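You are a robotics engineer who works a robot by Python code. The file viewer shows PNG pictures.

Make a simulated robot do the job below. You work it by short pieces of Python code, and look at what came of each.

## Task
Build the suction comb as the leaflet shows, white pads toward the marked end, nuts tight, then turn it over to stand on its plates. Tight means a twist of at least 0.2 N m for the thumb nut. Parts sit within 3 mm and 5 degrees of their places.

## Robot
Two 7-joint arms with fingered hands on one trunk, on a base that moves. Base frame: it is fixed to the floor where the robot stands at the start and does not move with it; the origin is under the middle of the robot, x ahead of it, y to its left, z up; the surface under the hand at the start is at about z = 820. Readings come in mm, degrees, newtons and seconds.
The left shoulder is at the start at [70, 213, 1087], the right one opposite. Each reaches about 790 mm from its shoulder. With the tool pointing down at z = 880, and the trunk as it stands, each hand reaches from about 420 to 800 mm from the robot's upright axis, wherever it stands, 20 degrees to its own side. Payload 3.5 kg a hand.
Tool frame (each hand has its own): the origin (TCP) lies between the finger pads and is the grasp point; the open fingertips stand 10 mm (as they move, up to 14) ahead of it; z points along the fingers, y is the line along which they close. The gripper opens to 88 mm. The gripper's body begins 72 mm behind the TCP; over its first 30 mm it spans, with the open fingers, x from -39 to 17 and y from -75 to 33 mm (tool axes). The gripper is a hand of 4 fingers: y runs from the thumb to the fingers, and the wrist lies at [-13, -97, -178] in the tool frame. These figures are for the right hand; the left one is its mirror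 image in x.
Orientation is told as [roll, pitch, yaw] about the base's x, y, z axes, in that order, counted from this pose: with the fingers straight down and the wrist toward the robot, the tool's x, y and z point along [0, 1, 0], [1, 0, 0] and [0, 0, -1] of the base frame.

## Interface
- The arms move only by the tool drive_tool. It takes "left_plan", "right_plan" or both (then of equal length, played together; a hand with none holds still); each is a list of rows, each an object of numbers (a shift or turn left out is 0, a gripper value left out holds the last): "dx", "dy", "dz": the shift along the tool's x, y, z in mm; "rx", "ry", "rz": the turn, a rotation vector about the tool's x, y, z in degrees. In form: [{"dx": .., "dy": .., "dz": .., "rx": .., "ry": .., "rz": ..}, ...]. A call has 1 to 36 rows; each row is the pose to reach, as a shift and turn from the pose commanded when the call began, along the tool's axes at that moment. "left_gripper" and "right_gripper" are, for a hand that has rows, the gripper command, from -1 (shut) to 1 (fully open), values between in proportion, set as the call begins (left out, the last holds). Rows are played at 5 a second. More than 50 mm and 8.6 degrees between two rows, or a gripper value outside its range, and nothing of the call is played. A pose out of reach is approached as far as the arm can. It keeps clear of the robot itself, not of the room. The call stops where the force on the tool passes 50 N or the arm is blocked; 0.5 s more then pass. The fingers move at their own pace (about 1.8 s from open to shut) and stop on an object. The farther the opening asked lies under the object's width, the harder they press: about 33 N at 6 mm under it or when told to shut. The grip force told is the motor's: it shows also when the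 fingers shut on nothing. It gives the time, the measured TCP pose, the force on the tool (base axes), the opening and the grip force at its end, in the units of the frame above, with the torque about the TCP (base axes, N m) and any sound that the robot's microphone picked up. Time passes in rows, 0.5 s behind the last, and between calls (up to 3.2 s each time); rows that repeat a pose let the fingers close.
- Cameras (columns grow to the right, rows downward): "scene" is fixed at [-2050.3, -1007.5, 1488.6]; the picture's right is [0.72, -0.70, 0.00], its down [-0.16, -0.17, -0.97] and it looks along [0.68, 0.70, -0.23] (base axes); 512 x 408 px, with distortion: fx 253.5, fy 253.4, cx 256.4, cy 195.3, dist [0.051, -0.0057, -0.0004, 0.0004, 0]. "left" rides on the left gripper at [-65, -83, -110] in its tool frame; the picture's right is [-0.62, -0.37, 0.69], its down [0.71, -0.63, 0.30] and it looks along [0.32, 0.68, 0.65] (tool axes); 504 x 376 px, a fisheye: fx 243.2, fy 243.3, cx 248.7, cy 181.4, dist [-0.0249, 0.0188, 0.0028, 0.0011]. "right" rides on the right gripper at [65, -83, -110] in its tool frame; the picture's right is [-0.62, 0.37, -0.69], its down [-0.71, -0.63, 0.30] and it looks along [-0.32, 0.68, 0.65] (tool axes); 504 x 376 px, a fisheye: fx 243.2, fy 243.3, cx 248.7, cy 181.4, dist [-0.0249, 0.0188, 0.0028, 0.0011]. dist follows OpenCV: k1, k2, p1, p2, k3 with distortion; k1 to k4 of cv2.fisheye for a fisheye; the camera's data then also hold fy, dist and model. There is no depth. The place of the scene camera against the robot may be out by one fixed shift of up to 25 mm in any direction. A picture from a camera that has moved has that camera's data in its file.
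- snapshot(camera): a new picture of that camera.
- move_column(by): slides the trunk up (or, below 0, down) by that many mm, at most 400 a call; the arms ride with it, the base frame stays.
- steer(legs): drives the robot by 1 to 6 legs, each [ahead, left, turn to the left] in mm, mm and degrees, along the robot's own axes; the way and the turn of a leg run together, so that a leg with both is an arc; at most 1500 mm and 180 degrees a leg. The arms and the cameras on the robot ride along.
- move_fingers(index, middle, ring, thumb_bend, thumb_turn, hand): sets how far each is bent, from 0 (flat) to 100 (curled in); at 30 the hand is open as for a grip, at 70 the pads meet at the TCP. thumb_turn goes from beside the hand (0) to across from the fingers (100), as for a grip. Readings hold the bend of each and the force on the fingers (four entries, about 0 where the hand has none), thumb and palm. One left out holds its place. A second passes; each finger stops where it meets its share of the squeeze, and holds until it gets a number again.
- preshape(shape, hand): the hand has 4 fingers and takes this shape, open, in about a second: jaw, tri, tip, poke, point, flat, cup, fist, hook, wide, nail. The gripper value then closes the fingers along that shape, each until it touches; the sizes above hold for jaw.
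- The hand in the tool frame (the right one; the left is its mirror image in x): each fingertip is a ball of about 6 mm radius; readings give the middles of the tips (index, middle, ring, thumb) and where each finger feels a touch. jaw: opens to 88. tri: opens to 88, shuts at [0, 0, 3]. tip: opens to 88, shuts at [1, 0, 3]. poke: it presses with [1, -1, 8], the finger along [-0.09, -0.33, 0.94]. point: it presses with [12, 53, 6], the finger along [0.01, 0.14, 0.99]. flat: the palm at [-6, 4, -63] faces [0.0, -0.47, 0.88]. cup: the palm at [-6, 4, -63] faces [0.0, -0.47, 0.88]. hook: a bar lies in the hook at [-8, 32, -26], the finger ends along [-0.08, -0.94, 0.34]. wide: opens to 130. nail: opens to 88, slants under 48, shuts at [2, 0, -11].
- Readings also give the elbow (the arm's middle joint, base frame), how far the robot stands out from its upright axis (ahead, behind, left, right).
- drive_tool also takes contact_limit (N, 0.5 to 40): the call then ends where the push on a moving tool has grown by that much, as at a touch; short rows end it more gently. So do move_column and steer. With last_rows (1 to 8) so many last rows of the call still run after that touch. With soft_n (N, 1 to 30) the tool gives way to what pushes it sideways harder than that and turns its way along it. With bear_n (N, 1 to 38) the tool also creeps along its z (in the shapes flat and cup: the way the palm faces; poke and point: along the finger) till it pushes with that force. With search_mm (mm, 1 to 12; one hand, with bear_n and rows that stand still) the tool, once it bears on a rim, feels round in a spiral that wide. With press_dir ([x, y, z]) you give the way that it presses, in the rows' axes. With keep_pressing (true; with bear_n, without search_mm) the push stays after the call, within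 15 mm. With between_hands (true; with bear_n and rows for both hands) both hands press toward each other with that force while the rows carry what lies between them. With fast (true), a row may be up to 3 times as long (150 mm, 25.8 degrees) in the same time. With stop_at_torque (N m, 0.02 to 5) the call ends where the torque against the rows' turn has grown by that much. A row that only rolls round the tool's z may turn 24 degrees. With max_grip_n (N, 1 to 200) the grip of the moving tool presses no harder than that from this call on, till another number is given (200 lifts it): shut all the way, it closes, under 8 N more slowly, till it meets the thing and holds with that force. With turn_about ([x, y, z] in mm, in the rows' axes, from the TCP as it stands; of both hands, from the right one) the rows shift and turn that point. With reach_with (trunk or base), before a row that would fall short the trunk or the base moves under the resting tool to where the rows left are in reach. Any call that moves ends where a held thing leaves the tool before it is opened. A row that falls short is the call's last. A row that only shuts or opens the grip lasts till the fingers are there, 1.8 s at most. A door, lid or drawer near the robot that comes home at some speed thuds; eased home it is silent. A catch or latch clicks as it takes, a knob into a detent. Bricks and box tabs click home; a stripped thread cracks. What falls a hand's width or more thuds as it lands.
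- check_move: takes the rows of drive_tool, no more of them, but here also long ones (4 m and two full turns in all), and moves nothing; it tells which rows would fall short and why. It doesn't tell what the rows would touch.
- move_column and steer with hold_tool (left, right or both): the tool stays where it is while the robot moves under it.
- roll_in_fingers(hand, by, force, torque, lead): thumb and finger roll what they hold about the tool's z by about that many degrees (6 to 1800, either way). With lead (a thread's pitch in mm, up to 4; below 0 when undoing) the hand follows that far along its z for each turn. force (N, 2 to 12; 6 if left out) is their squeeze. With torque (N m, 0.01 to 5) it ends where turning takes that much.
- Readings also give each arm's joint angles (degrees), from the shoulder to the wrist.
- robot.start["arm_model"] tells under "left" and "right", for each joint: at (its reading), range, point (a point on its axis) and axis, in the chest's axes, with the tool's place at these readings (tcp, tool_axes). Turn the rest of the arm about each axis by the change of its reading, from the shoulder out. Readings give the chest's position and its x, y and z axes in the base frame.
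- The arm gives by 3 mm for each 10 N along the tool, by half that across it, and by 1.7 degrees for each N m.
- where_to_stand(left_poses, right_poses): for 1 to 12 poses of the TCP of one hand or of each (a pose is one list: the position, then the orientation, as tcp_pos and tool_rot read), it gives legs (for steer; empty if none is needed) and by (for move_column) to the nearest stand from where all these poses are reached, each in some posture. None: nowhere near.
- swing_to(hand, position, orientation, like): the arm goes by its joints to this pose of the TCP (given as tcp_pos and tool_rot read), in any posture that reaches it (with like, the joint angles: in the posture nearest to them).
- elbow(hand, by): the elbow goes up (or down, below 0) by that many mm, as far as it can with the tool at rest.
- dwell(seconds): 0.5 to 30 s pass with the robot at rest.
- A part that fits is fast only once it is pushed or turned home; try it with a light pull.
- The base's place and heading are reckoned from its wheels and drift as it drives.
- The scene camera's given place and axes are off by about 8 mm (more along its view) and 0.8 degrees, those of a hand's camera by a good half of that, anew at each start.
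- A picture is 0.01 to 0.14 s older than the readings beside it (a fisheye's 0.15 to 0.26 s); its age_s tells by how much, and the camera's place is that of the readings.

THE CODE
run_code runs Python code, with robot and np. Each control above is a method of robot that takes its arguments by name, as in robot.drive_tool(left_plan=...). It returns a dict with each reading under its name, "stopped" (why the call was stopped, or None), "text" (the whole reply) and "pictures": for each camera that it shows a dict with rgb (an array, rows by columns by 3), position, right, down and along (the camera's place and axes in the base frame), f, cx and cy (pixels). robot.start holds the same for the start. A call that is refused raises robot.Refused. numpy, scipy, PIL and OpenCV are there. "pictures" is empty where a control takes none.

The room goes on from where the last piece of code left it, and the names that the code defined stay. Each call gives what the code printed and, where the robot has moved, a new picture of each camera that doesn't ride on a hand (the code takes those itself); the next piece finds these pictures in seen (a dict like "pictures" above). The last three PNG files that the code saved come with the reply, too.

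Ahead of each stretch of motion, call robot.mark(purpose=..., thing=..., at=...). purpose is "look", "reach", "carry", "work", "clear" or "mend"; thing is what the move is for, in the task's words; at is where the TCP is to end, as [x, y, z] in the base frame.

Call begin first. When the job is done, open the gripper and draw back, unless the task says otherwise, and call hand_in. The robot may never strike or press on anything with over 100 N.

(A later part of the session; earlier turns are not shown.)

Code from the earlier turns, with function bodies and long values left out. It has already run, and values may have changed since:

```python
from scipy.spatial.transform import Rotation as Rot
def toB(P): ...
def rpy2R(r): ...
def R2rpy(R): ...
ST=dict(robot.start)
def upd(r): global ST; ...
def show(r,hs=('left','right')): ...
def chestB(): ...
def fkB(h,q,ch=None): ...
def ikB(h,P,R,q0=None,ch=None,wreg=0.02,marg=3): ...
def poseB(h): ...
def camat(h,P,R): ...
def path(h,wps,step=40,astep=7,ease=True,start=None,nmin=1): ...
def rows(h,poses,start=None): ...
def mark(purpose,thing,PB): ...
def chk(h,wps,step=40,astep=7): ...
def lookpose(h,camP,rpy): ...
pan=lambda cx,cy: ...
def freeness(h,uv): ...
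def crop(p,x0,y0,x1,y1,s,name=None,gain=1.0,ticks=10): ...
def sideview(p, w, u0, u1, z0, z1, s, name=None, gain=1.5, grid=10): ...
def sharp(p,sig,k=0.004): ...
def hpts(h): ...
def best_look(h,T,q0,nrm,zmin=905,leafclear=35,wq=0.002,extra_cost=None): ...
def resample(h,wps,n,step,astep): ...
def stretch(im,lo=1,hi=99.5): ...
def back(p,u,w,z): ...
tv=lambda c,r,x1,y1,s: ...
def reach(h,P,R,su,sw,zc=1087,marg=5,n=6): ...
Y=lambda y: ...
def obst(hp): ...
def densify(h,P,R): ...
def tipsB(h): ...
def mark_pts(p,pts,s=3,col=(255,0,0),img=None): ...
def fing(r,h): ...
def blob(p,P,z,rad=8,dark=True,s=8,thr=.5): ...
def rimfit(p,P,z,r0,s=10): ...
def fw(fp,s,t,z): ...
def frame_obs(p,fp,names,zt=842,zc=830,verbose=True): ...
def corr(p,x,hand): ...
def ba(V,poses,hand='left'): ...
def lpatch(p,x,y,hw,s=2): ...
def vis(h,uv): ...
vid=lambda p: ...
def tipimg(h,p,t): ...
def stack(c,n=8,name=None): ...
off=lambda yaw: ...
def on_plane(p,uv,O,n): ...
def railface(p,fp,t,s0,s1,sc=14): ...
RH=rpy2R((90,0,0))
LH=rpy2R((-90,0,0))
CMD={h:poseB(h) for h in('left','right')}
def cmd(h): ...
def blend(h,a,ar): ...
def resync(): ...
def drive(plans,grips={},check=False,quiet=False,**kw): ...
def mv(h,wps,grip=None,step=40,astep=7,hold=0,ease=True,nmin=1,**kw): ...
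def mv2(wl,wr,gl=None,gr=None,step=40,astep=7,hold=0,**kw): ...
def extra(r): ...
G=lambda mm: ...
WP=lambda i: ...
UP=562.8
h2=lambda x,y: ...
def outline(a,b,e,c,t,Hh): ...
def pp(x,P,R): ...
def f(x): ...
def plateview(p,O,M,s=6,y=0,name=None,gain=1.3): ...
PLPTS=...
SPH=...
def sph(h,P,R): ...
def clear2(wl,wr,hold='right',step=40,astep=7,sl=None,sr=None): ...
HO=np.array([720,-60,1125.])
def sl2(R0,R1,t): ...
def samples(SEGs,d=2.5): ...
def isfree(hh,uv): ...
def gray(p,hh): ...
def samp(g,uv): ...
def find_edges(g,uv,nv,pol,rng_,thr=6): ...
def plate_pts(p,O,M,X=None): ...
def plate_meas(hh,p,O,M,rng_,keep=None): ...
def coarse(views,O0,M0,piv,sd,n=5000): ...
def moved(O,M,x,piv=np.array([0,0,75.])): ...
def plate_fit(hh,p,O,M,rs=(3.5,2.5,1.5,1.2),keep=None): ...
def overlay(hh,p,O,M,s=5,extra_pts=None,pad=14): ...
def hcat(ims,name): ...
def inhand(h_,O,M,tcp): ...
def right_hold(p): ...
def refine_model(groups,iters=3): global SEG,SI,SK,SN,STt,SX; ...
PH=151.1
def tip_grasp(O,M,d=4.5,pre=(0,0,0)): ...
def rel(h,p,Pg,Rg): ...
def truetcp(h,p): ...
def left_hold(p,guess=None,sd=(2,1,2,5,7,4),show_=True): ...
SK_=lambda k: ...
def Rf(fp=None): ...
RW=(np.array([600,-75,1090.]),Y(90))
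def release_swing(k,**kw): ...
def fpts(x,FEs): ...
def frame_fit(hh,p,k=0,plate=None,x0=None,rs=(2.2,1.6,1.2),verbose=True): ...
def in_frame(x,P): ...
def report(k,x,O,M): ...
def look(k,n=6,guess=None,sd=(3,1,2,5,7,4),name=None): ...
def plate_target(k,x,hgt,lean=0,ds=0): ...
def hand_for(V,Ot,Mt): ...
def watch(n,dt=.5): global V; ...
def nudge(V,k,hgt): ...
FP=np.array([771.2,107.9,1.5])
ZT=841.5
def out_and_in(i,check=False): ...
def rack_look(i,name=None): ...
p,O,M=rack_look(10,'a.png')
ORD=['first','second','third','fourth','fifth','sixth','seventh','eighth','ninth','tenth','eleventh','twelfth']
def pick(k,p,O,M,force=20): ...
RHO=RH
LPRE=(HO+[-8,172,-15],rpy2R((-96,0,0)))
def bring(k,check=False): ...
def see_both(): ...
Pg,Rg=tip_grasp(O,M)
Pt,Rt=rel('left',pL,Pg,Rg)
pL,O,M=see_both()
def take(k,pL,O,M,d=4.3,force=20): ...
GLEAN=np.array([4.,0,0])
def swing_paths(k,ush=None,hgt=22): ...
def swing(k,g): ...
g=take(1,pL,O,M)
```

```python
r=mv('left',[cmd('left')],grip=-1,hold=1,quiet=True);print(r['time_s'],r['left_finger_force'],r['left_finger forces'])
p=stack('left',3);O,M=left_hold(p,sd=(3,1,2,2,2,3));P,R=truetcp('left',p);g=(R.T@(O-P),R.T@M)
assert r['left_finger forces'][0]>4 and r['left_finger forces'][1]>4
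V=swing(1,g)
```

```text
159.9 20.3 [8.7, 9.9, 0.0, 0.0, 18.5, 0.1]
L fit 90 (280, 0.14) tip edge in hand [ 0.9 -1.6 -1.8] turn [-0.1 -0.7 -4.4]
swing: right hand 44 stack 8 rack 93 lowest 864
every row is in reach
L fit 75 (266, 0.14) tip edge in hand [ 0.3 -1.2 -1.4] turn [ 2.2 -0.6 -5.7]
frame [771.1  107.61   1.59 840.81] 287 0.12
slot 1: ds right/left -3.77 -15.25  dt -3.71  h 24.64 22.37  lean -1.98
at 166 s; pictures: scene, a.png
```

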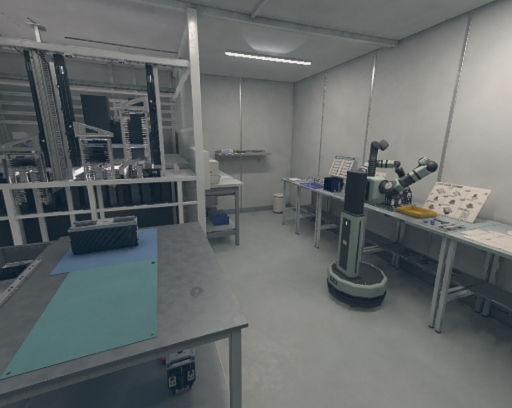

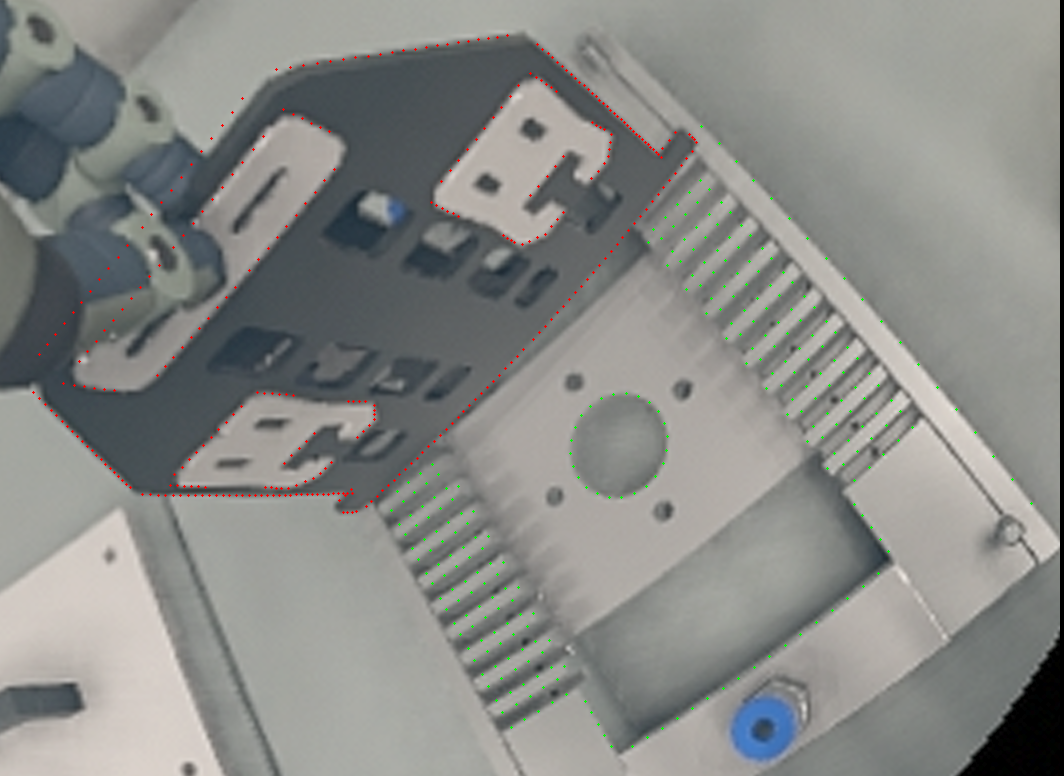

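```python
BIAS=-0.3
def square(k,V,hgt=4,lean=-1.5):
    Pt,Rt=hand_for(V,*plate_target(k,V['x'],hgt,lean,BIAS))
    mark('carry',f'the {ORD[k]} plate',Pt-[0,0,8])
    r=mv('left',[(Pt,Rt)],step=8,astep=2,hold=3,max_grip_n=10,quiet=True);assert not r['stopped']
    return look(k,4,guess=V['g'],sd=(1,1,1,3,2,3),name='a.png')
def nudge(V,k,hgt):
    e=V['e'];x=V['x'];c=V['O']+V['M']@[0,1.5,0];tgt=fw(x,SK_(k)+BIAS,-.3,x[3]+hgt+abs(e[0,2]-e[1,2])/2)
    dR=Rot.from_rotvec([0,0,-(e[0,0]-e[1,0])/120]).as_matrix()
    P,R=truetcp('left',V['p']);return rel('left',V['p'],tgt+dR@(P-c),dR@R)
def err(V,k): return max(np.abs(V['e'][:2,0]-SK_(k)-BIAS).max(),abs(V['e'][:2,1].mean()+.3)*.6)
V=square(1,V)
if err(V,1)>1.0:
    r=mv('left',[nudge(V,1,2)],step=4,astep=2,hold=1,quiet=True)
    V=look(1,4,guess=V['g'],sd=(1,1,1,2,2,2),name='a.png')
```

```text
L fit 76 (240, 0.11) tip edge in hand [ 0.3 -1.4 -1.2] turn [ 3.3 -1.  -6.8]
frame [771.59 108.5    1.5  840.96] 279 0.14
slot 1: ds right/left -2.49 -4.97  dt -0.92  h 4.45 3.79  lean -0.23
L fit 77 (254, 0.16) tip edge in hand [ 0.4 -1.5 -1.7] turn [ 3.  -0.8 -6.8]
frame [770.82 109.     1.28 840.15] 285 0.15
slot 1: ds right/left -0.12 -0.88  dt 0.08  h 3.42 3.33  lean -0.53
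at 168 s; pictures: scene, a.png
```

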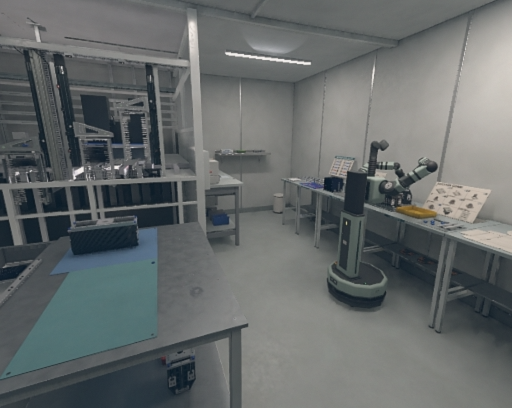

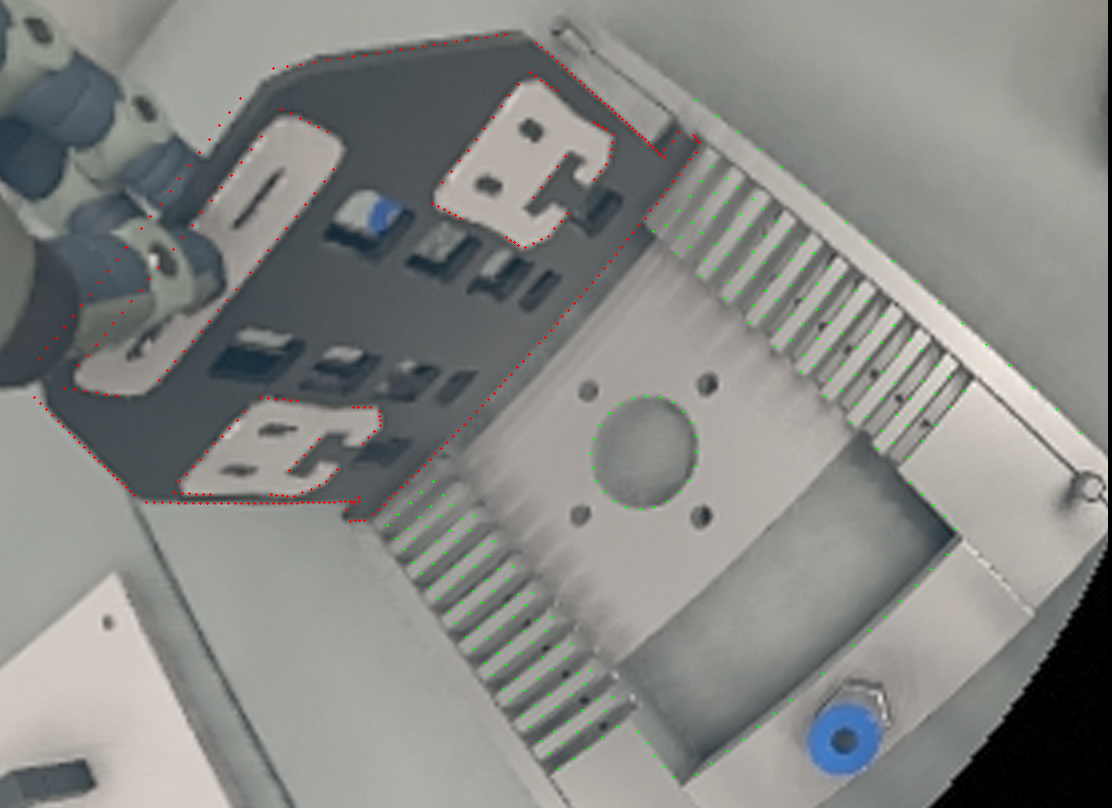

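```python
def insert(k,V):
    Pt,Rt=nudge(V,k,1.5);lean=np.degrees((V['e'][2,0]-V['e'][:2,0].mean())/PH);back_=float(np.clip((lean+1.7)*2.6,0,5))
    es=Rf()[:,1]
    mark('work',f'the {ORD[k]} plate',Pt-[0,0,7])
    ps=[(Pt,Rt),(Pt-[0,0,3.2],Rt),(Pt-[0,0,5.2]-es*back_*.5,Rt),(Pt-[0,0,7.2]-es*back_,Rt)]
    r=drive({'left':ps},contact_limit=2.5);print(r['left_finger forces'])
    return r,look(k,4,guess=V['g'],sd=(1,1,1,2,2,2),name='a.png')
r,V=insert(1,V)
```

```text
t 169.6 stopped stopped in row 4 (left hand): the force on the tool changed by as much as was asked; the commanded pose now lies on the row's line, as far along as the tool got
left B [813.7 109.1 989.8] rpyB [ 1.  -3.4 -5.7] F [-2.8 -1.4 -0.3] T [-0.02  0.01 -0.01] open 0.0 grip 9.9 q [118.6, 21.1, 71.7, 81.3, 63.7, 6.3, -34.5]
   > left_touch: [[-5.7, 3.0, 5.4], [5.7, -0.2, 3.6], -, [-0.4, -2.5, 2.3]]
[7.4, 6.2, 0.0, 0.0, 10.9, 0.0]
L fit 78 (243, 0.15) tip edge in hand [ 0.9 -1.7 -1.1] turn [ 3.1 -1.  -6.9]
frame [772.31 108.03   1.58 841.01] 284 0.15
slot 1: ds right/left -0.75 -0.06  dt -0.08  h -1.67 -2.12  lean -0.39
at 170 s; pictures: scene, a.png
```

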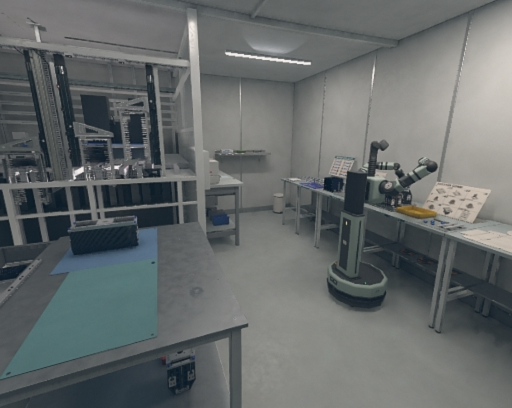

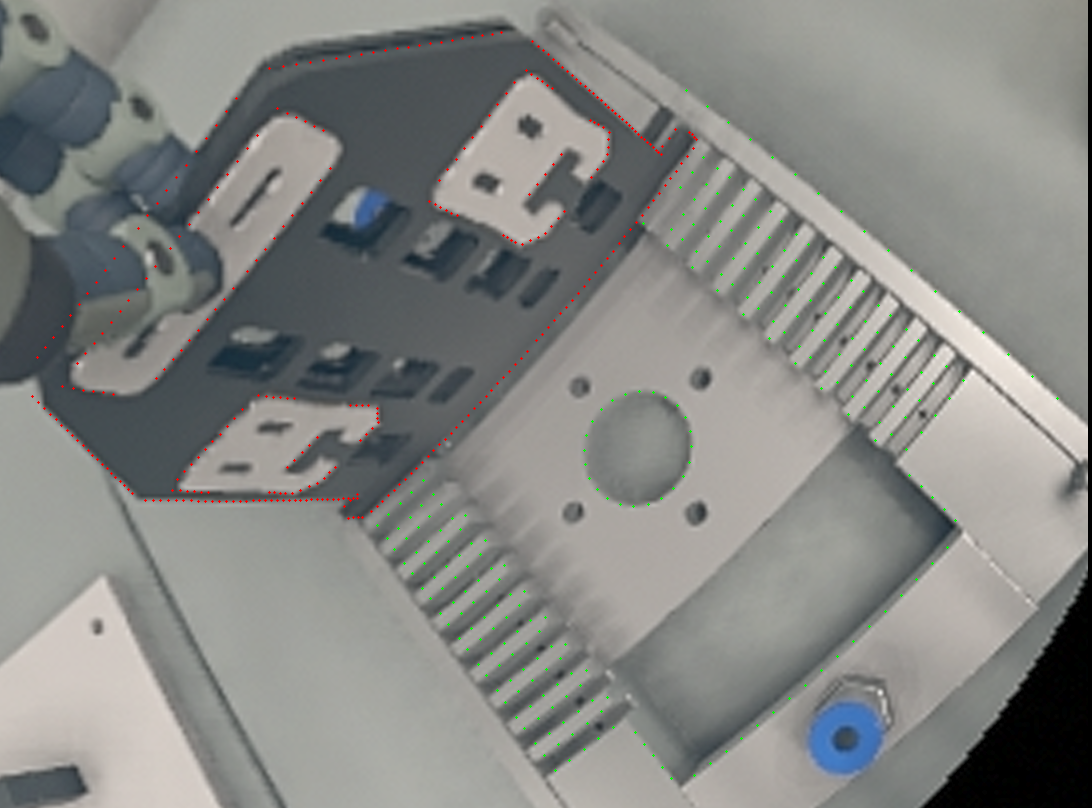

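```python
def seat_look(k,name='a.png',n=4):
    p=stack('left',n);best=None
    for h0 in(-10.6,-5):
        O0,M0=plate_target(k,np.r_[FP,ZT],h0);O,M,sc=coarse([('left',p)],O0,M0,np.zeros(3),[1.5,1.5,2.5,2,.5,.5],2000);O,M,q=plate_fit('left',p,O,M,rs=(2.5,1.8,1.2))
        if best is None or q[0]/max(q[1],.12)>best[0]:best=(q[0]/max(q[1],.12),O,M,q)
    sc,O,M,q=best;x,pts=frame_fit('left',p,k,(O,M));e=report(k,x,O,M);print('   fit',q)
    if name:hcat([overlay('left',p,O,M,4,pts,8)],name)
    return dict(p=p,O=O,M=M,x=x,e=e)
mark('work','the second plate',cmd('left')[0])
r=upd(robot.move_fingers(thumb_bend=62,hand='left'));show(r,('left',));extra(r);fing(r,'left')
S=seat_look(1)
```

```text
t 170.9 stopped None
left B [815.2 109.6 990.9] rpyB [ 0.9 -3.5 -5.7] F [-0.4  0.   0.6] T [ 0.01 -0.02 -0.01] open 6.7 grip 0.6 q [118.7, 21.1, 71.7, 81.3, 63.7, 6.3, -34.5]
   > left_mean force: [-1.15, 0.28, 0.28]
   > left_touch: [[-3.0, 7.5, 7.7], [8.3, 2.1, 7.8], -, -]
  tips [[-6.3, 4.5, 1.8], [6.9, 3.1, 2.8], [20.8, -2.8, -54.1], [-0.2, -17.1, 3.6]] ff [0.5, 0.4, 0.0, 0.0, 0.0, 0.0] bend [71.0, 71.0, 100.0, 61.0, 100.0]
frame [770.71 108.26   1.5  841.67] 276 0.15
slot 1: ds right/left -1.83 -1.27  dt -0.45  h -9.28 -10.11  lean 0.38
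   fit (242, 0.22)
at 171 s; pictures: scene, a.png
```

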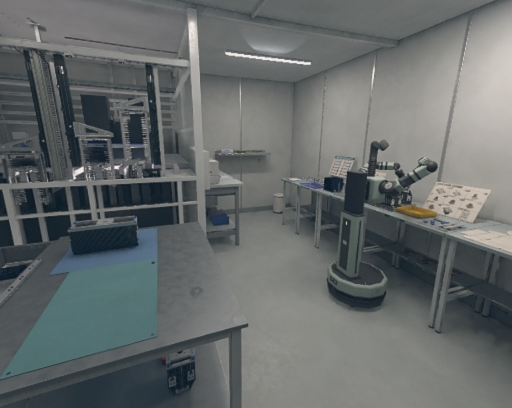

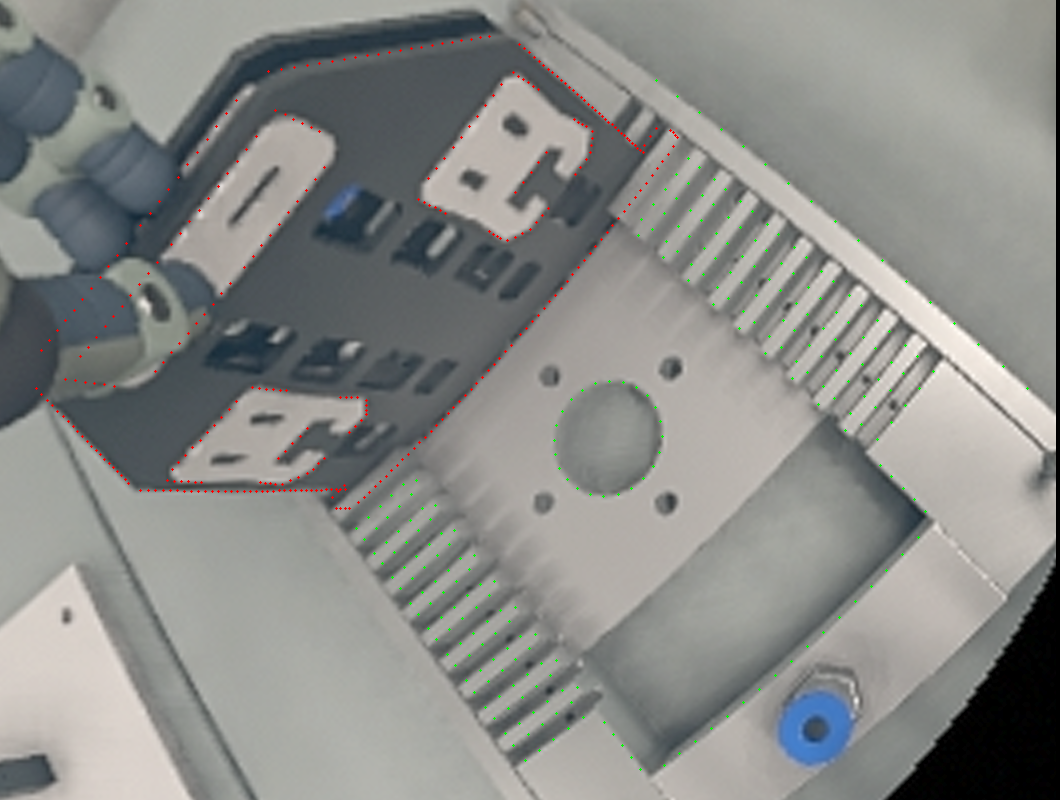

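```python
def press(k,S,lim=5):
    P,R=truetcp('left',S['p']);ball=P+R@np.array([0.3,4.2,2.8]);top=fw(S['x'],SK_(k),0,S['x'][3]+S['e'][:2,2].mean()+PH)
    top=top+Rf()[:,1]*(S['e'][2,0]-SK_(k))*.7
    d=in_frame(S['x'],top)-in_frame(S['x'],ball);print('  ball to top',d.round(1))
    Pc,Rc=cmd('left');es=Rf()[:,1]
    ps=[(Pc+es*d[0]*.5+[0,0,2],Rc),(Pc+es*d[0]+[0,0,1.5],Rc)]+[(Pc+es*d[0]+[0,0,min(d[2]+6,0)-z],Rc) for z in(1.5,4,6.5,9)]
    mark('work',f'the {ORD[k]} plate',ps[-2][0])
    r=drive({'left':ps},contact_limit=lim);return r
r=press(1,S);S=seat_look(1)
```

```text
ball to top [-5.5  0.7 -4.4]
t 172.7 stopped stopped in row 6 (left hand): the force on the tool changed by as much as was asked; the commanded pose now lies on the row's line, as far along as the tool got
left B [812.6 108.3 989.6] rpyB [ 0.9 -3.8 -5.6] F [ 1.9 -0.1  3.9] T [ 0.01 -0.03  0.01] open 8.1 grip 1.6 q [118.9, 21.8, 71.6, 83.3, 63.6, 7.1, -33.3]
   > left_touch: [[-6.9, 2.1, 6.0], [6.1, 1.6, 5.3], -, -]
   > heard: snap
frame [769.49 107.62   1.62 841.41] 274 0.15
slot 1: ds right/left -1.37 -1.12  dt -0.62  h -10.26 -11.27  lean -0.44
   fit (236, 0.19)
at 173 s; pictures: scene, a.png
```

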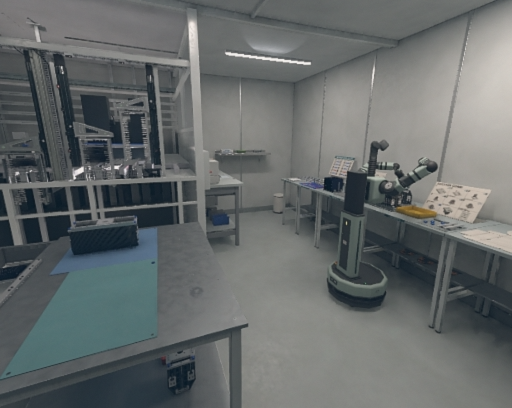

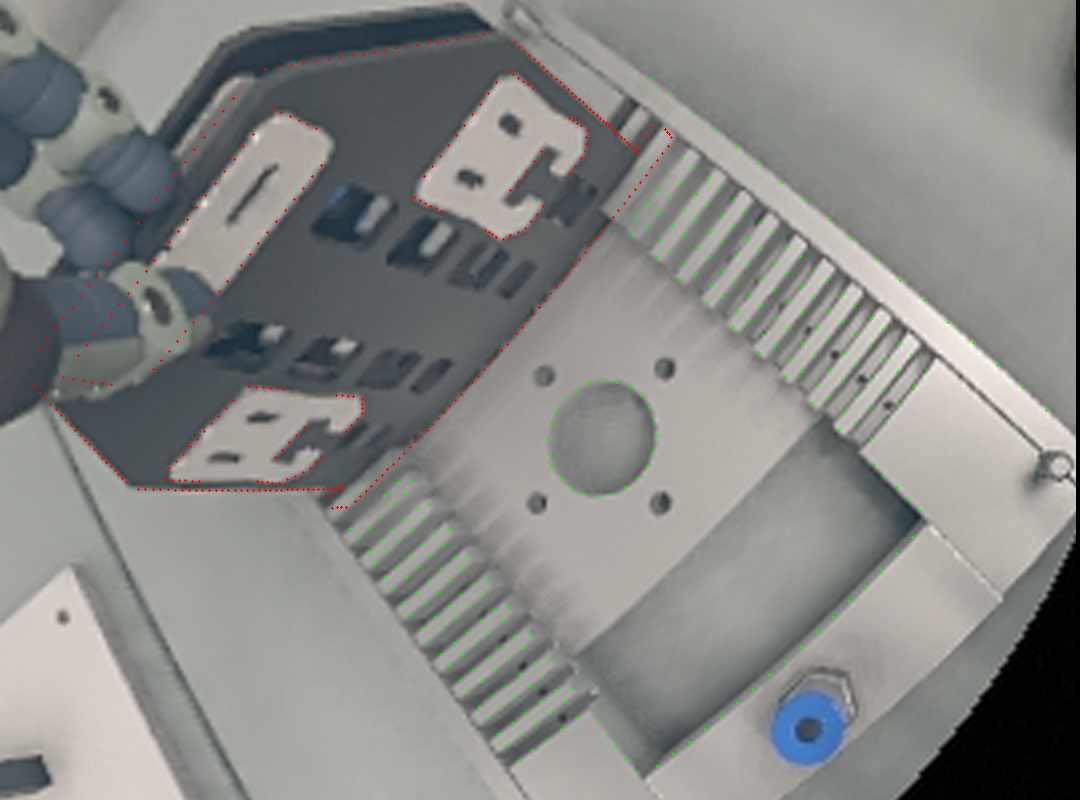

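```python
RHO=RH@Rot.from_rotvec(np.radians([6.5,-5,-2])).as_matrix().T;LPRE=(HO+[-2,171,0],LH)
def bring(k):
    P,R=cmd('right');top=np.array([P[0]+4,P[1]+6,1145])
    a=[(P+[0,0,z],R) for z in(6,18,33,52)]
    wr=[(P+[0,6,110],R),(top,sl2(R,RHO,.03)),((top+HO)/2*[1,1,0]+[0,0,1150],sl2(R,RHO,.42)),(HO,RHO)]
    pr_=a+path('right',wr,42,7.8,True,a[-1]);n=len(pr_)
    m=int(np.clip(np.linalg.norm(LPRE[0]-cmd('left')[0])/16,5,13));pl=[cmd('left')]*(n-m)+path('left',[LPRE],42,7.5,True,CMD['left'],m)
    pr_+=[pr_[-1]];pl+=[pl[-1]]
    pts=[(PLPTS-[0,0,8])@b[1].T+b[0] for b in pr_]
    cl=[(np.linalg.norm(q[:,None]-sph('left',*a_)[0][None],axis=2)-SPH[:,3][None]).min() for a_,q in zip(pl,pts)]
    low=min([a[2] for q in pts[8:] for a in q])
    print('bring',n,'clear of left',round(min(cl[:-5])),round(min(cl)),'lowest',round(low))
    assert min(cl[:-5])>25 and min(cl)>8 and low>987 and drive({'left':pl,'right':pr_},check=True)
    mark('carry',f'the {ORD[k]} plate',HO)
    r=drive({'left':pl,'right':pr_},quiet=True);assert not r['stopped'],r['stopped']
    return see_both()
def take(k,pL,O,M,d=4.0,force=20):
    Pg,Rg=tip_grasp(O,M,d);Pt,Rt=rel('left',pL,Pg,Rg)
    mark('reach',f'the {ORD[k]} plate',Pt)
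    r=mv('left',[(Pt-Rt[:,2]*14,Rt),(Pt,Rt)],step=8,astep=3,hold=1,quiet=True)
    assert not r['stopped']
    p=stack('left',3);O,M=left_hold(p,sd=(3,3,2,2,2,3));Pg,Rg=tip_grasp(O,M,d);Pt,_=rel('left',p,Pg,Rg);P,R=cmd('left');dl=R.T@(Pt-P);print('  last correction',dl.round(1))
    assert np.abs(dl).max()<9 and abs(dl[2])<3.5
    r=mv('left',[(P+R@(dl*[.7,.7,1]),R)],grip=-1,hold=5,max_grip_n=force,quiet=True)
    if r['left_finger_force']<force*.7: r=mv('left',[cmd('left')],grip=-1,hold=1,quiet=True)
    p=stack('left',3);O,M=left_hold(p,sd=(3,1,2,2,2,3));P,R=truetcp('left',p);tip=R.T@(O+M@[0,1.5,PH]-P)
    print('left grip',r['left_finger_force'],r['left_finger forces'])
    assert -2.8<tip[2]<0.6 and r['left_finger forces'][0]>4 and r['left_finger forces'][1]>4
    return (R.T@(O-P),R.T@M)
def to_rack(k):
    wl,wr=out_and_in(11-k);c=clear2(wl,wr,None)[0];assert c.min()>30,c
    assert mv2(wl,wr,check=True)
    mark('reach',f'the {ORD[k]} plate',wr[-1][0])
    r=mv2(wl,wr,gl=G(22),gr=G(10),hold=1,quiet=True);assert not r['stopped'],r['stopped']
    return rack_look(11-k)
def align(k,V):
    V=square(k,V)
    for j in range(3):
        if err(V,k)<=1.0 and V['e'][:2,2].min()>0.3: break
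        assert err(V,k)<9
        r=mv('left',[nudge(V,k,2)],step=4,astep=2,hold=1,quiet=True)
        V=look(k,4,guess=V['g'],sd=(1,1,1,2,2,2),name='a.png')
    return V
k=2
pick(k,*to_rack(k))
g=take(k,*bring(k))
V=swing(k,g)
V=align(k,V)
```

```text
every row is in reach
rack 9 43 [562.2 190.9 978.4] expected 193.4
right grip 20.0 [[6.5, 2.2, 2.9], [-5.9, 1.8, 2.9], None, [0.4, -0.6, 1.7]] [ 0.4 -0.7  0.1]
bring 25 clear of left 50 19 lowest 1001
every row is in reach
R fit 95 (289, 0.13) (array([ 2.5, -1.1, -5.3]), array([  7.1, -16.5,  -0.6]))
left sees (303, 0.18) [25.9  0.6 31.1] [ -1.2 -11.3  -3.6] differs from right by [-0.5 -0.8  0.2]
L fit 80 (268, 0.14) tip edge in hand [11.  13.1  9.8] turn [ 6.9 -4.8 -3.1]
  last correction [10.9 12.7 10.5]
Traceback (most recent call last):
  File "code90", line 47, in <module>
    g=take(k,*bring(k))
  File "code90", line 24, in take
    assert np.abs(dl).max()<9 and abs(dl[2])<3.5
           ^^^^^^^^^^^^^^^^^^^^^^^^^^^^^^^^^^^^^
AssertionError
at 188 s; pictures: scene
```

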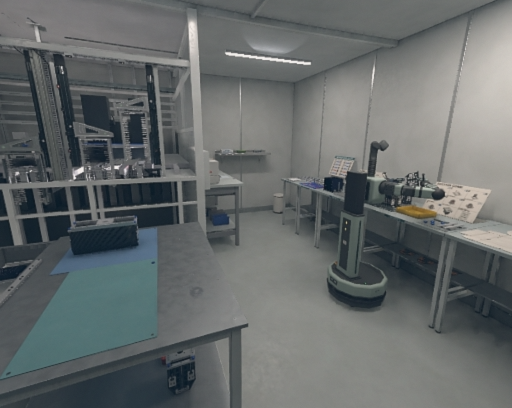

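```python
pr2=stack('right',2);P,R=pr2['tcp']
O0,M0,sc=coarse([('right',pr2)],P+R@[2.5,-1,-5],R@Rot.from_rotvec(np.radians([3,-20,0])).as_matrix(),np.array([0,1.5,9.]),[2,1,2,5,7,4]);O0,M0,q=plate_fit('right',pr2,O0,M0);print(sc,q,inhand('right',O0,M0,pr2['tcp']))
pL=stack('left',2);O,M,q=plate_fit('left',pL,O0,M0);print(q);Pg,Rg=tip_grasp(O,M);P,R=truetcp('left',pL);print((R.T@(Pg-P)).round(1),np.degrees(Rot.from_matrix(R.T@Rg).as_rotvec()).round(1))
hcat([overlay('right',pr2,O0,M0,3.5),overlay('left',pL,O,M,3.5,pad=40)],'a.png');print(ST['right_touch'],ST['right_finger forces'],ST['right_fingertips'])
```

```text
94.89168648419428 (295, 0.15) (array([ 4.5, -2.2, -5.4]), array([  0.6, -22. ,   2.8]))
(268, 0.14)
[10.8 12.6 11. ] [ 6.9 -4.8 -3.1]
[[8.2, 0.7, 3.5], [-4.1, 0.5, 3.6], None, [1.1, -2.9, 2.3]] [8.9, 10.8, 0.0, 0.0, 19.6, 0.0] [[8.3, 4.1, 3.4], [-5.1, 3.4, 1.3], [-20.7, -2.3, -54.8], [1.5, -7.0, 2.0]]
at 188 s; pictures: a.png
```

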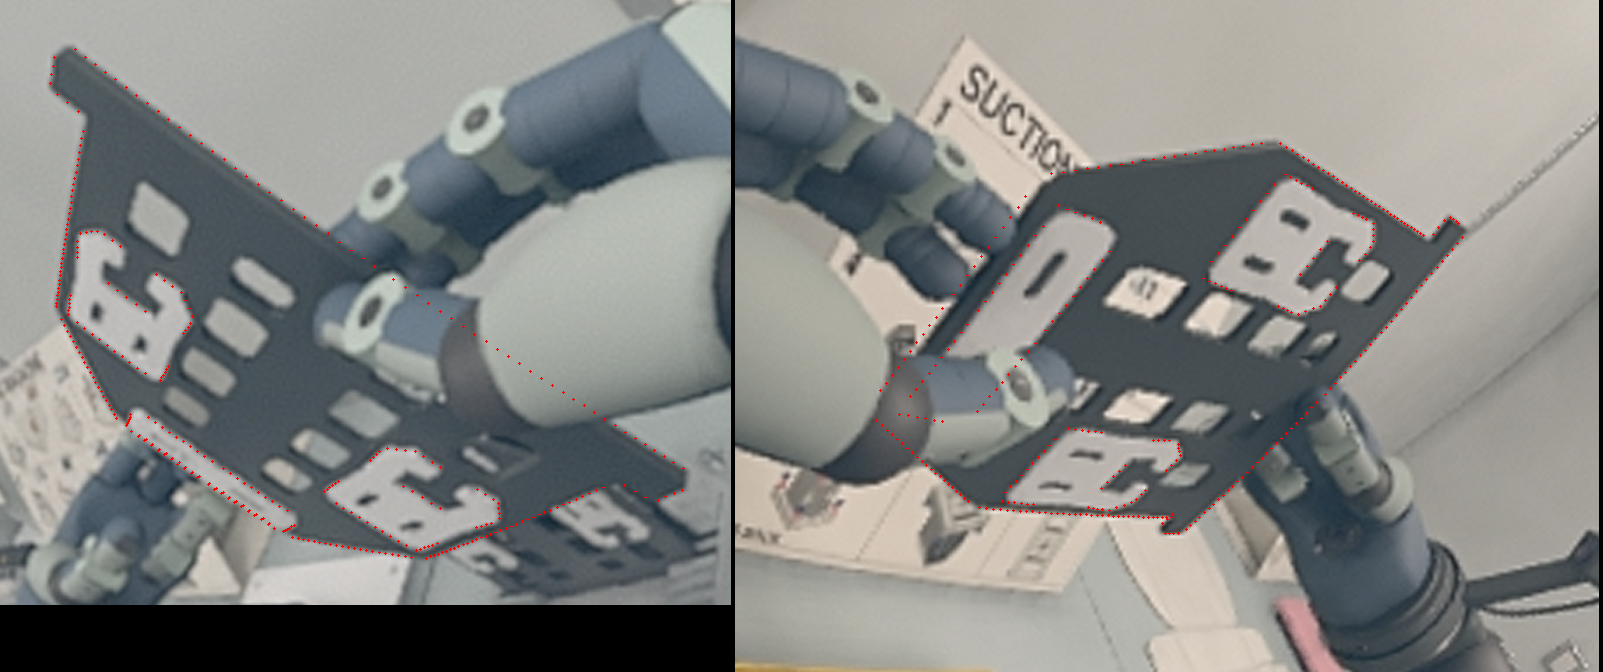

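```python
show(ST);extra(ST);print(cmd('left')[0].round(1),R2rpy(cmd('left')[1]).round(1),Pg.round(1),R2rpy(Rg).round(1),(O+M@[0,1.5,PH]).round(1),ST['left_elbow'])
```

```text
t 187.6 stopped None
left B [ 718.2   85.2 1096.3] rpyB [-101.4    3.9    1.3] F [ 0.6  7.5 -2. ] T [-0.03  0.04  0.12] open 20.9 grip 0.1 q [80.8, 63.6, 92.4, 118.2, -10.5, 3.1, 3.1]
right B [ 720.4  -63.7 1125. ] rpyB [95.   2.2 -6.8] F [-0.6 -7.7 -0.1] T [-0.04  0.03  0.02] open 0.0 grip 20.2 q [89.4, 64.7, 93.7, 120.9, 0.2, 9.8, 5.6]
   > left_touch: [[-7.7, 15.7, 8.6], [4.0, 15.3, 8.8], -, -]
   > right_touch: [[8.2, 0.7, 3.5], [-4.1, 0.5, 3.6], -, [1.1, -2.9, 2.3]]
[ 717.8   82.6 1097.7] [-101.4    3.7    0.9] [ 731.2   71.5 1086.3] [-106.9    5.2   -6.1] [ 731.6   72.7 1085.9] [571.1, 285.1, 1065.8]
at 188 s; pictures: none, as the robot has not moved
```

```python
P,R=cmd('left')
Pt,Rt=rel('left',pL,Pg,Rg)
mark('mend','the third plate',P-R[:,2]*8)
r=mv('left',[(P-R[:,2]*9+R[:,0]*4+R[:,1]*4,R)],grip=G(42),step=6,hold=1)
def right_hold(p,guess=None):
    P,R=p['tcp'];best=None
    for rv in([guess] if guess is not None else [])+[(5,-5,0),(4,-18,0)]:
        O,M,sc=coarse([('right',p)],P+R@[1,-2,-7],R@Rot.from_rotvec(np.radians(rv)).as_matrix(),np.array([0,1.5,9.]),[2,1,2,5,6,4],3000)
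        if best is None or sc>best[0]:best=(sc,O,M)
    sc,O,M=best;O,M,q=plate_fit('right',p,O,M);print('R fit',round(sc),q,*inhand('right',O,M,p['tcp']));return O,M
pL,O,M=see_both()
```

```text
t 188.7 stopped None
left B [ 720.8   89.4 1092.5] rpyB [-101.3    3.7    0.7] F [-0.3  0.7 -0.4] T [0.02 0.01 0.  ] open 43.6 grip 0.0 q [80.4, 63.8, 92.0, 117.1, -11.1, 1.1, 2.7]
   > right_touch: [[8.0, 1.7, 2.9], [-4.7, 1.0, 1.7], -, [0.6, -1.9, 2.1]]
R fit 94 (288, 0.17) [ 2.9 -3.2 -5.6] [ -1.  -21.8   0.2]
left sees (241, 0.13) [ 7.6 13.  11.4] [ 7.4 -5.1 -0.7] differs from right by [-1.5 -0.5  1.1]
at 189 s; pictures: scene
```

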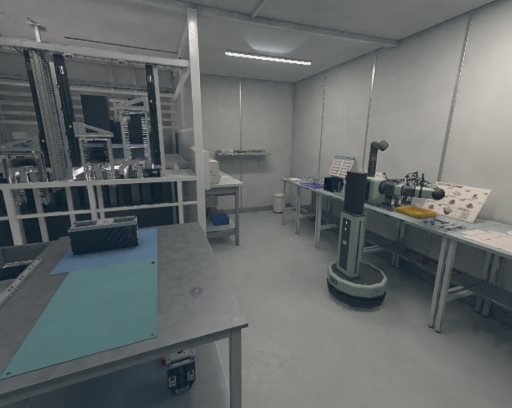

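```python
def take(k,pL,O,M,d=4.0,force=20):
    Pg,Rg=tip_grasp(O,M,d);Pt,Rt=rel('left',pL,Pg,Rg);P,R=cmd('left')
    mark('reach',f'the {ORD[k]} plate',Pt)
    r=mv('left',([(Pt-Rt[:,2]*13,Rt)] if (Pt-P)@Rt[:,2]>18 else [])+[(Pt,Rt)],step=9,astep=3.5,hold=1,quiet=True)
    assert not r['stopped'] and np.linalg.norm(r['left_wrist_force'])<3.5,r['left_wrist_force']
    p=stack('left',3);P,R=truetcp('left',p);O,M,sc=coarse([('left',p)],O,M,np.array([0,1.5,9.]),[2,2,1.5,3,3,3]);O,M,q=plate_fit('left',p,O,M)
    Pg,Rg=tip_grasp(O,M,d);Pt,Rt=rel('left',p,Pg,Rg);P,R=cmd('left');dl=R.T@(Pt-P);rv=np.degrees(Rot.from_matrix(R.T@Rt).as_rotvec());print('  last correction',q,dl.round(1),rv.round(1))
    assert np.abs(dl).max()<18 and abs(dl[2])<4 and q[1]<.25
    small=abs(dl[2])<.6 and abs(dl[0])<3 and abs(dl[1])<3
    r=mv('left',[(P,R)] if small else [(Pt,Rt)],grip=-1,hold=1 if small else 4,max_grip_n=force,quiet=True,step=6,astep=3)
    if r['left_finger_force']<force*.7: r=mv('left',[cmd('left')],grip=-1,hold=1,quiet=True)
    p=stack('left',3);O,M=left_hold(p,sd=(4,1,2,3,3,3));P,R=truetcp('left',p);tip=R.T@(O+M@[0,1.5,PH]-P)
    print('left grip',r['left_finger_force'],r['left_finger forces'],r['time_s'])
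    assert -2.8<tip[2]<0.6 and r['left_finger forces'][0]>4 and r['left_finger forces'][1]>4
    return (R.T@(O-P),R.T@M)
g=take(k,pL,O,M)
V=swing(k,g)
V=align(k,V)
```

```text
last correction (236, 0.12) [-0.1  0.2  0.1] [ 0.5 -0.4 -0.1]
L fit 89 (283, 0.16) tip edge in hand [-5.9 -1.  -0.7] turn [-0.3  2.1 -0.1]
left grip 19.9 [8.4, 10.3, 0.0, 0.0, 18.7, 0.1] 192.6
swing: right hand 41 stack 12 rack 69 lowest 862
every row is in reach
L fit 71 (258, 0.16) tip edge in hand [-6.3 -0.2 -1.1] turn [ 1.7  2.7 -1.3]
frame [771.73 106.58   1.59 840.63] 267 0.11
slot 2: ds right/left -8.04 -10.78  dt -0.22  h 20.99 25.90  lean -2.53
L fit 80 (257, 0.13) tip edge in hand [-6.3  0.4 -0.5] turn [ 3.3  3.  -6. ]
frame [771.51 108.05   1.58 841.89] 264 0.13
slot 2: ds right/left 2.01 -7.72  dt 0.58  h 1.98 3.06  lean 0.51
L fit 80 (270, 0.16) tip edge in hand [-6.3  0.4 -0.5] turn [ 3.7  3.1 -5.8]
frame [769.62 107.58   1.4  840.83] 261 0.13
slot 2: ds right/left -1.65 -1.42  dt 0.02  h 3.05 4.49  lean 0.79
L fit 80 (262, 0.14) tip edge in hand [-6.2  0.4 -0.4] turn [ 3.7  3.2 -5.8]
frame [772.68 107.02   1.49 839.9 ] 267 0.13
slot 2: ds right/left -1.42 -1.15  dt 0.55  h 2.17 3.55  lean 0.78
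L fit 82 (264, 0.15) tip edge in hand [-6.3  0.4 -0.6] turn [ 3.7  3.3 -5.8]
frame [771.72 106.83   1.46 841.12] 268 0.14
slot 2: ds right/left -0.32 -0.01  dt -0.01  h 1.57 3.55  lean 0.78
at 203 s; pictures: scene, a.png
```

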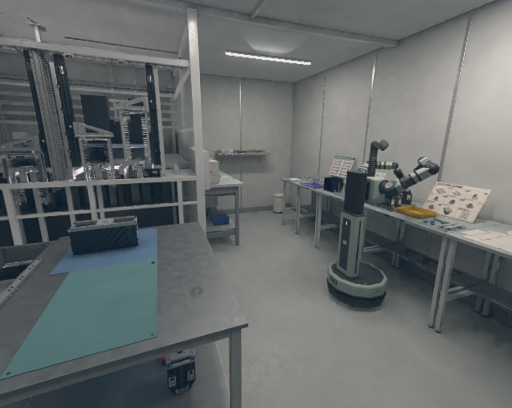

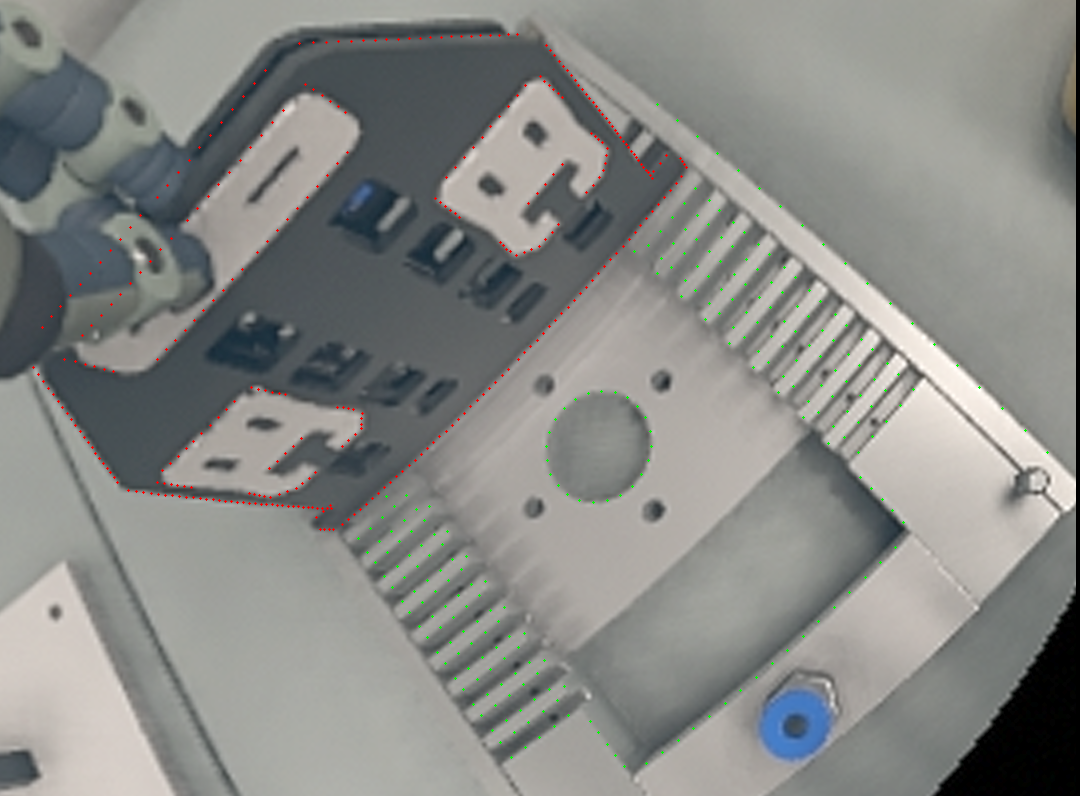

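```python
def leanof(V): return np.degrees((V['e'][2,0]-V['e'][:2,0].mean())/PH)
def nudge(V,k,hgt,full=True):
    ln_=leanof(V);lt=float(np.clip(ln_,-2.0,-1.0)) if full else ln_
    Ot,Mt=plate_target(k,V['x'],hgt,lt,BIAS);Ot=Ot+Rf()[:,0]*-.3
    return hand_for(V,Ot,Mt)
def good(V,k): return err(V,k)<=1.0 and V['e'][:2,2].min()>0.3 and leanof(V)<-0.3 and abs(V['e'][0,2]-V['e'][1,2])<2.2
def settle(k,V):
    for j in range(4):
        if good(V,k): break
        assert err(V,k)<9
        r=mv('left',[nudge(V,k,2.5)],step=4,astep=2,hold=1,quiet=True)
        V=look(k,4,guess=V['g'],sd=(1,1,1,2,2,2),name='a.png')
    assert good(V,k);return V
def insert(k,V):
    Pt,Rt=nudge(V,k,1.5,False);back_=float(np.clip((leanof(V)+1.7)*2.6,0,3.5));es=Rf()[:,1]
    mark('work',f'the {ORD[k]} plate',Pt-[0,0,7])
    ps=[(Pt,Rt),(Pt-[0,0,3.2],Rt),(Pt-[0,0,5.2]-es*back_*.5,Rt),(Pt-[0,0,7.2]-es*back_,Rt)]
    r=drive({'left':ps},contact_limit=2.5,quiet=True);print('insert',bool(r['stopped']),toB(r['left_wrist_force']).round(1),'snap' in r['text'])
    V=look(k,4,guess=V['g'],sd=(1,1,1,2,2,2),name='a.png');V['snap']='snap' in r['text'];return V
def drop_press(k,V):
    assert V['e'][:2,2].max()<-1.1 and np.abs(V['e'][:2,0]-SK_(k)).max()<2,'not in the slot'
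    r=upd(robot.move_fingers(thumb_bend=62,hand='left'));snap=V['snap'] or 'snap' in r['text'];print('release',toB(r['left_wrist_force']).round(1),snap)
    S=seat_look(k);assert S['e'][:2,2].max()<-6 and abs(leanof(S))<3
    if not snap:
        r=press(k,S);snap='snap' in r['text'];S=seat_look(k)
    assert snap,'no snap'
    return S
V=settle(k,V);V=insert(k,V);S=drop_press(k,V)
```

```text
L fit 79 (258, 0.16) tip edge in hand [-6.3  0.4 -0.5] turn [ 3.9  3.3 -5.8]
frame [771.52 107.4    1.59 841.73] 267 0.12
slot 2: ds right/left -0.01 -0.61  dt -1.44  h 2.76 1.64  lean -0.82
insert True [-3.   0.1 -2.1] False
L fit 76 (269, 0.17) tip edge in hand [-6.4 -0.1 -0.6] turn [ 3.4  3.6 -6.2]
frame [771.3  107.94   1.6  840.62] 259 0.14
slot 2: ds right/left -0.15 -0.70  dt -0.15  h -2.75 -2.12  lean -1.28
release [ 0.6 -0.4 -0.3] False
frame [771.18 108.15   1.58 840.26] 255 0.14
slot 2: ds right/left -0.56 -0.60  dt -0.66  h -8.26 -7.53  lean -1.52
   fit (257, 0.12)
  ball to top [-5.3 -5.2 -2.9]
t 207.7 stopped None
left B [798.2 113.3 982.4] rpyB [-3.  -5.2 -4.4] F [-1.1 -0.5  4. ] T [ 0.05 -0.02  0.02] open 7.0 grip 1.9 q [119.9, 26.5, 70.0, 91.1, 60.0, 9.1, -28.1]
   > left_touch: [-, [7.1, 11.7, 2.0], -, -]
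frame [770.94 107.96   1.57 840.55] 255 0.12
slot 2: ds right/left -0.35 -0.32  dt -0.55  h -6.33 -5.80  lean -4.38
   fit (242, 0.15)
Traceback (most recent call last):
  File "code95", line 29, in <module>
    V=settle(k,V);V=insert(k,V);S=drop_press(k,V)
                                  ~~~~~~~~~~^^^^^
  File "code95", line 27, in drop_press
    assert snap,'no snap'
           ^^^^
AssertionError: no snap
at 208 s; pictures: scene, a.png
```

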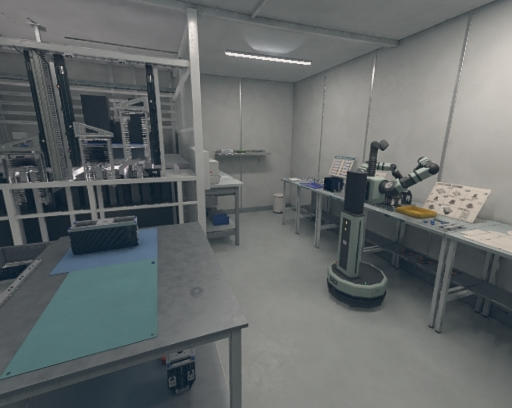

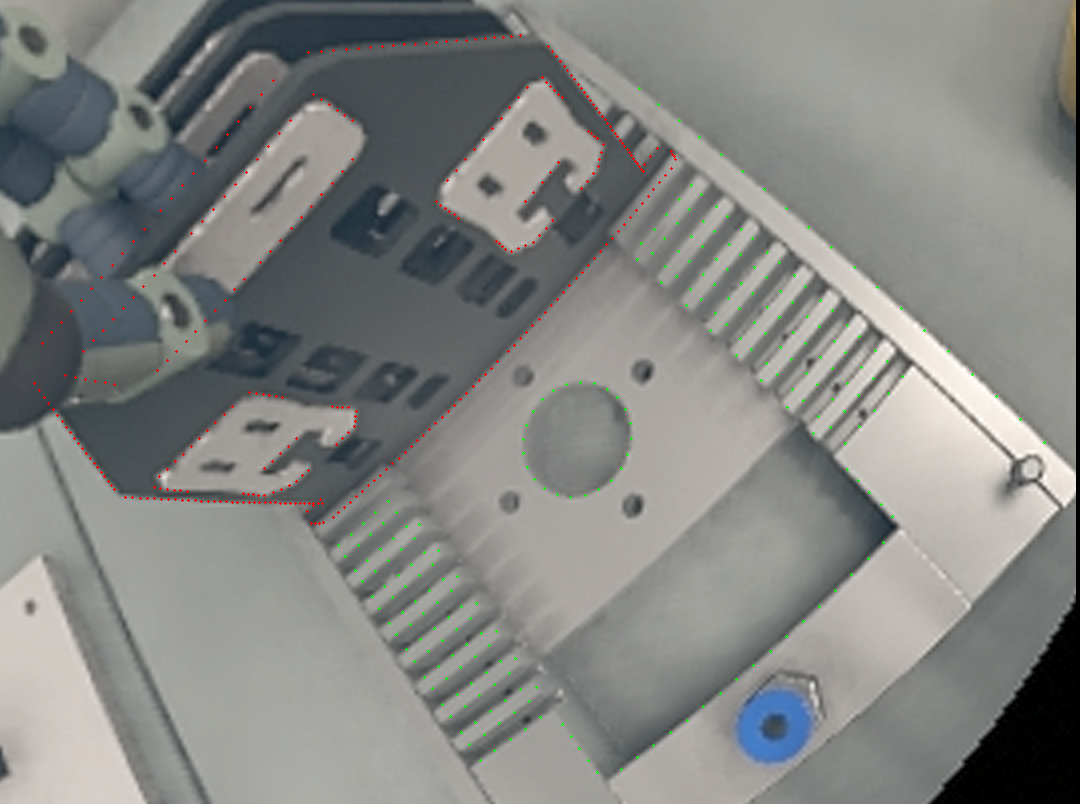

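```python
P,R=cmd('left');es=Rf()[:,1]
mark('mend','the third plate',P+[0,0,9]+es*16)
ps=[(P+[0,0,z]+es*s,R) for s,z in((0,4),(0,8),(2,9.5),(6,9.5),(10,9.5),(14,9.5),(16.5,9.5))]
r=drive({'left':ps},contact_limit=6);fing(r,'left')
S=seat_look(k)
```

```text
t 209.6 stopped None
left B [813.7 115.7 991.1] rpyB [-2.9 -5.  -4.4] F [-2.  -0.9  2.7] T [-0.01  0.05  0.04] open 7.4 grip 0.9 q [120.0, 24.5, 69.3, 85.4, 59.2, 6.4, -31.0]
   > left_touch: [-, [10.7, -0.8, 8.3], -, [1.1, -9.3, 7.0]]
  tips [[-7.0, 6.1, 2.5], [7.2, 0.2, 1.8], [21.3, -4.4, -55.2], [1.5, -15.8, 2.9]] ff [0.2, 2.3, 0.0, 0.0, 0.6, 0.1] bend [70.0, 72.0, 100.0, 65.0, 100.0]
frame [770.65 108.02   1.55 841.8 ] 256 0.15
slot 2: ds right/left -0.06 -0.08  dt -0.56  h -8.77 -9.40  lean 0.29
   fit (265, 0.13)
at 210 s; pictures: scene, a.png
```

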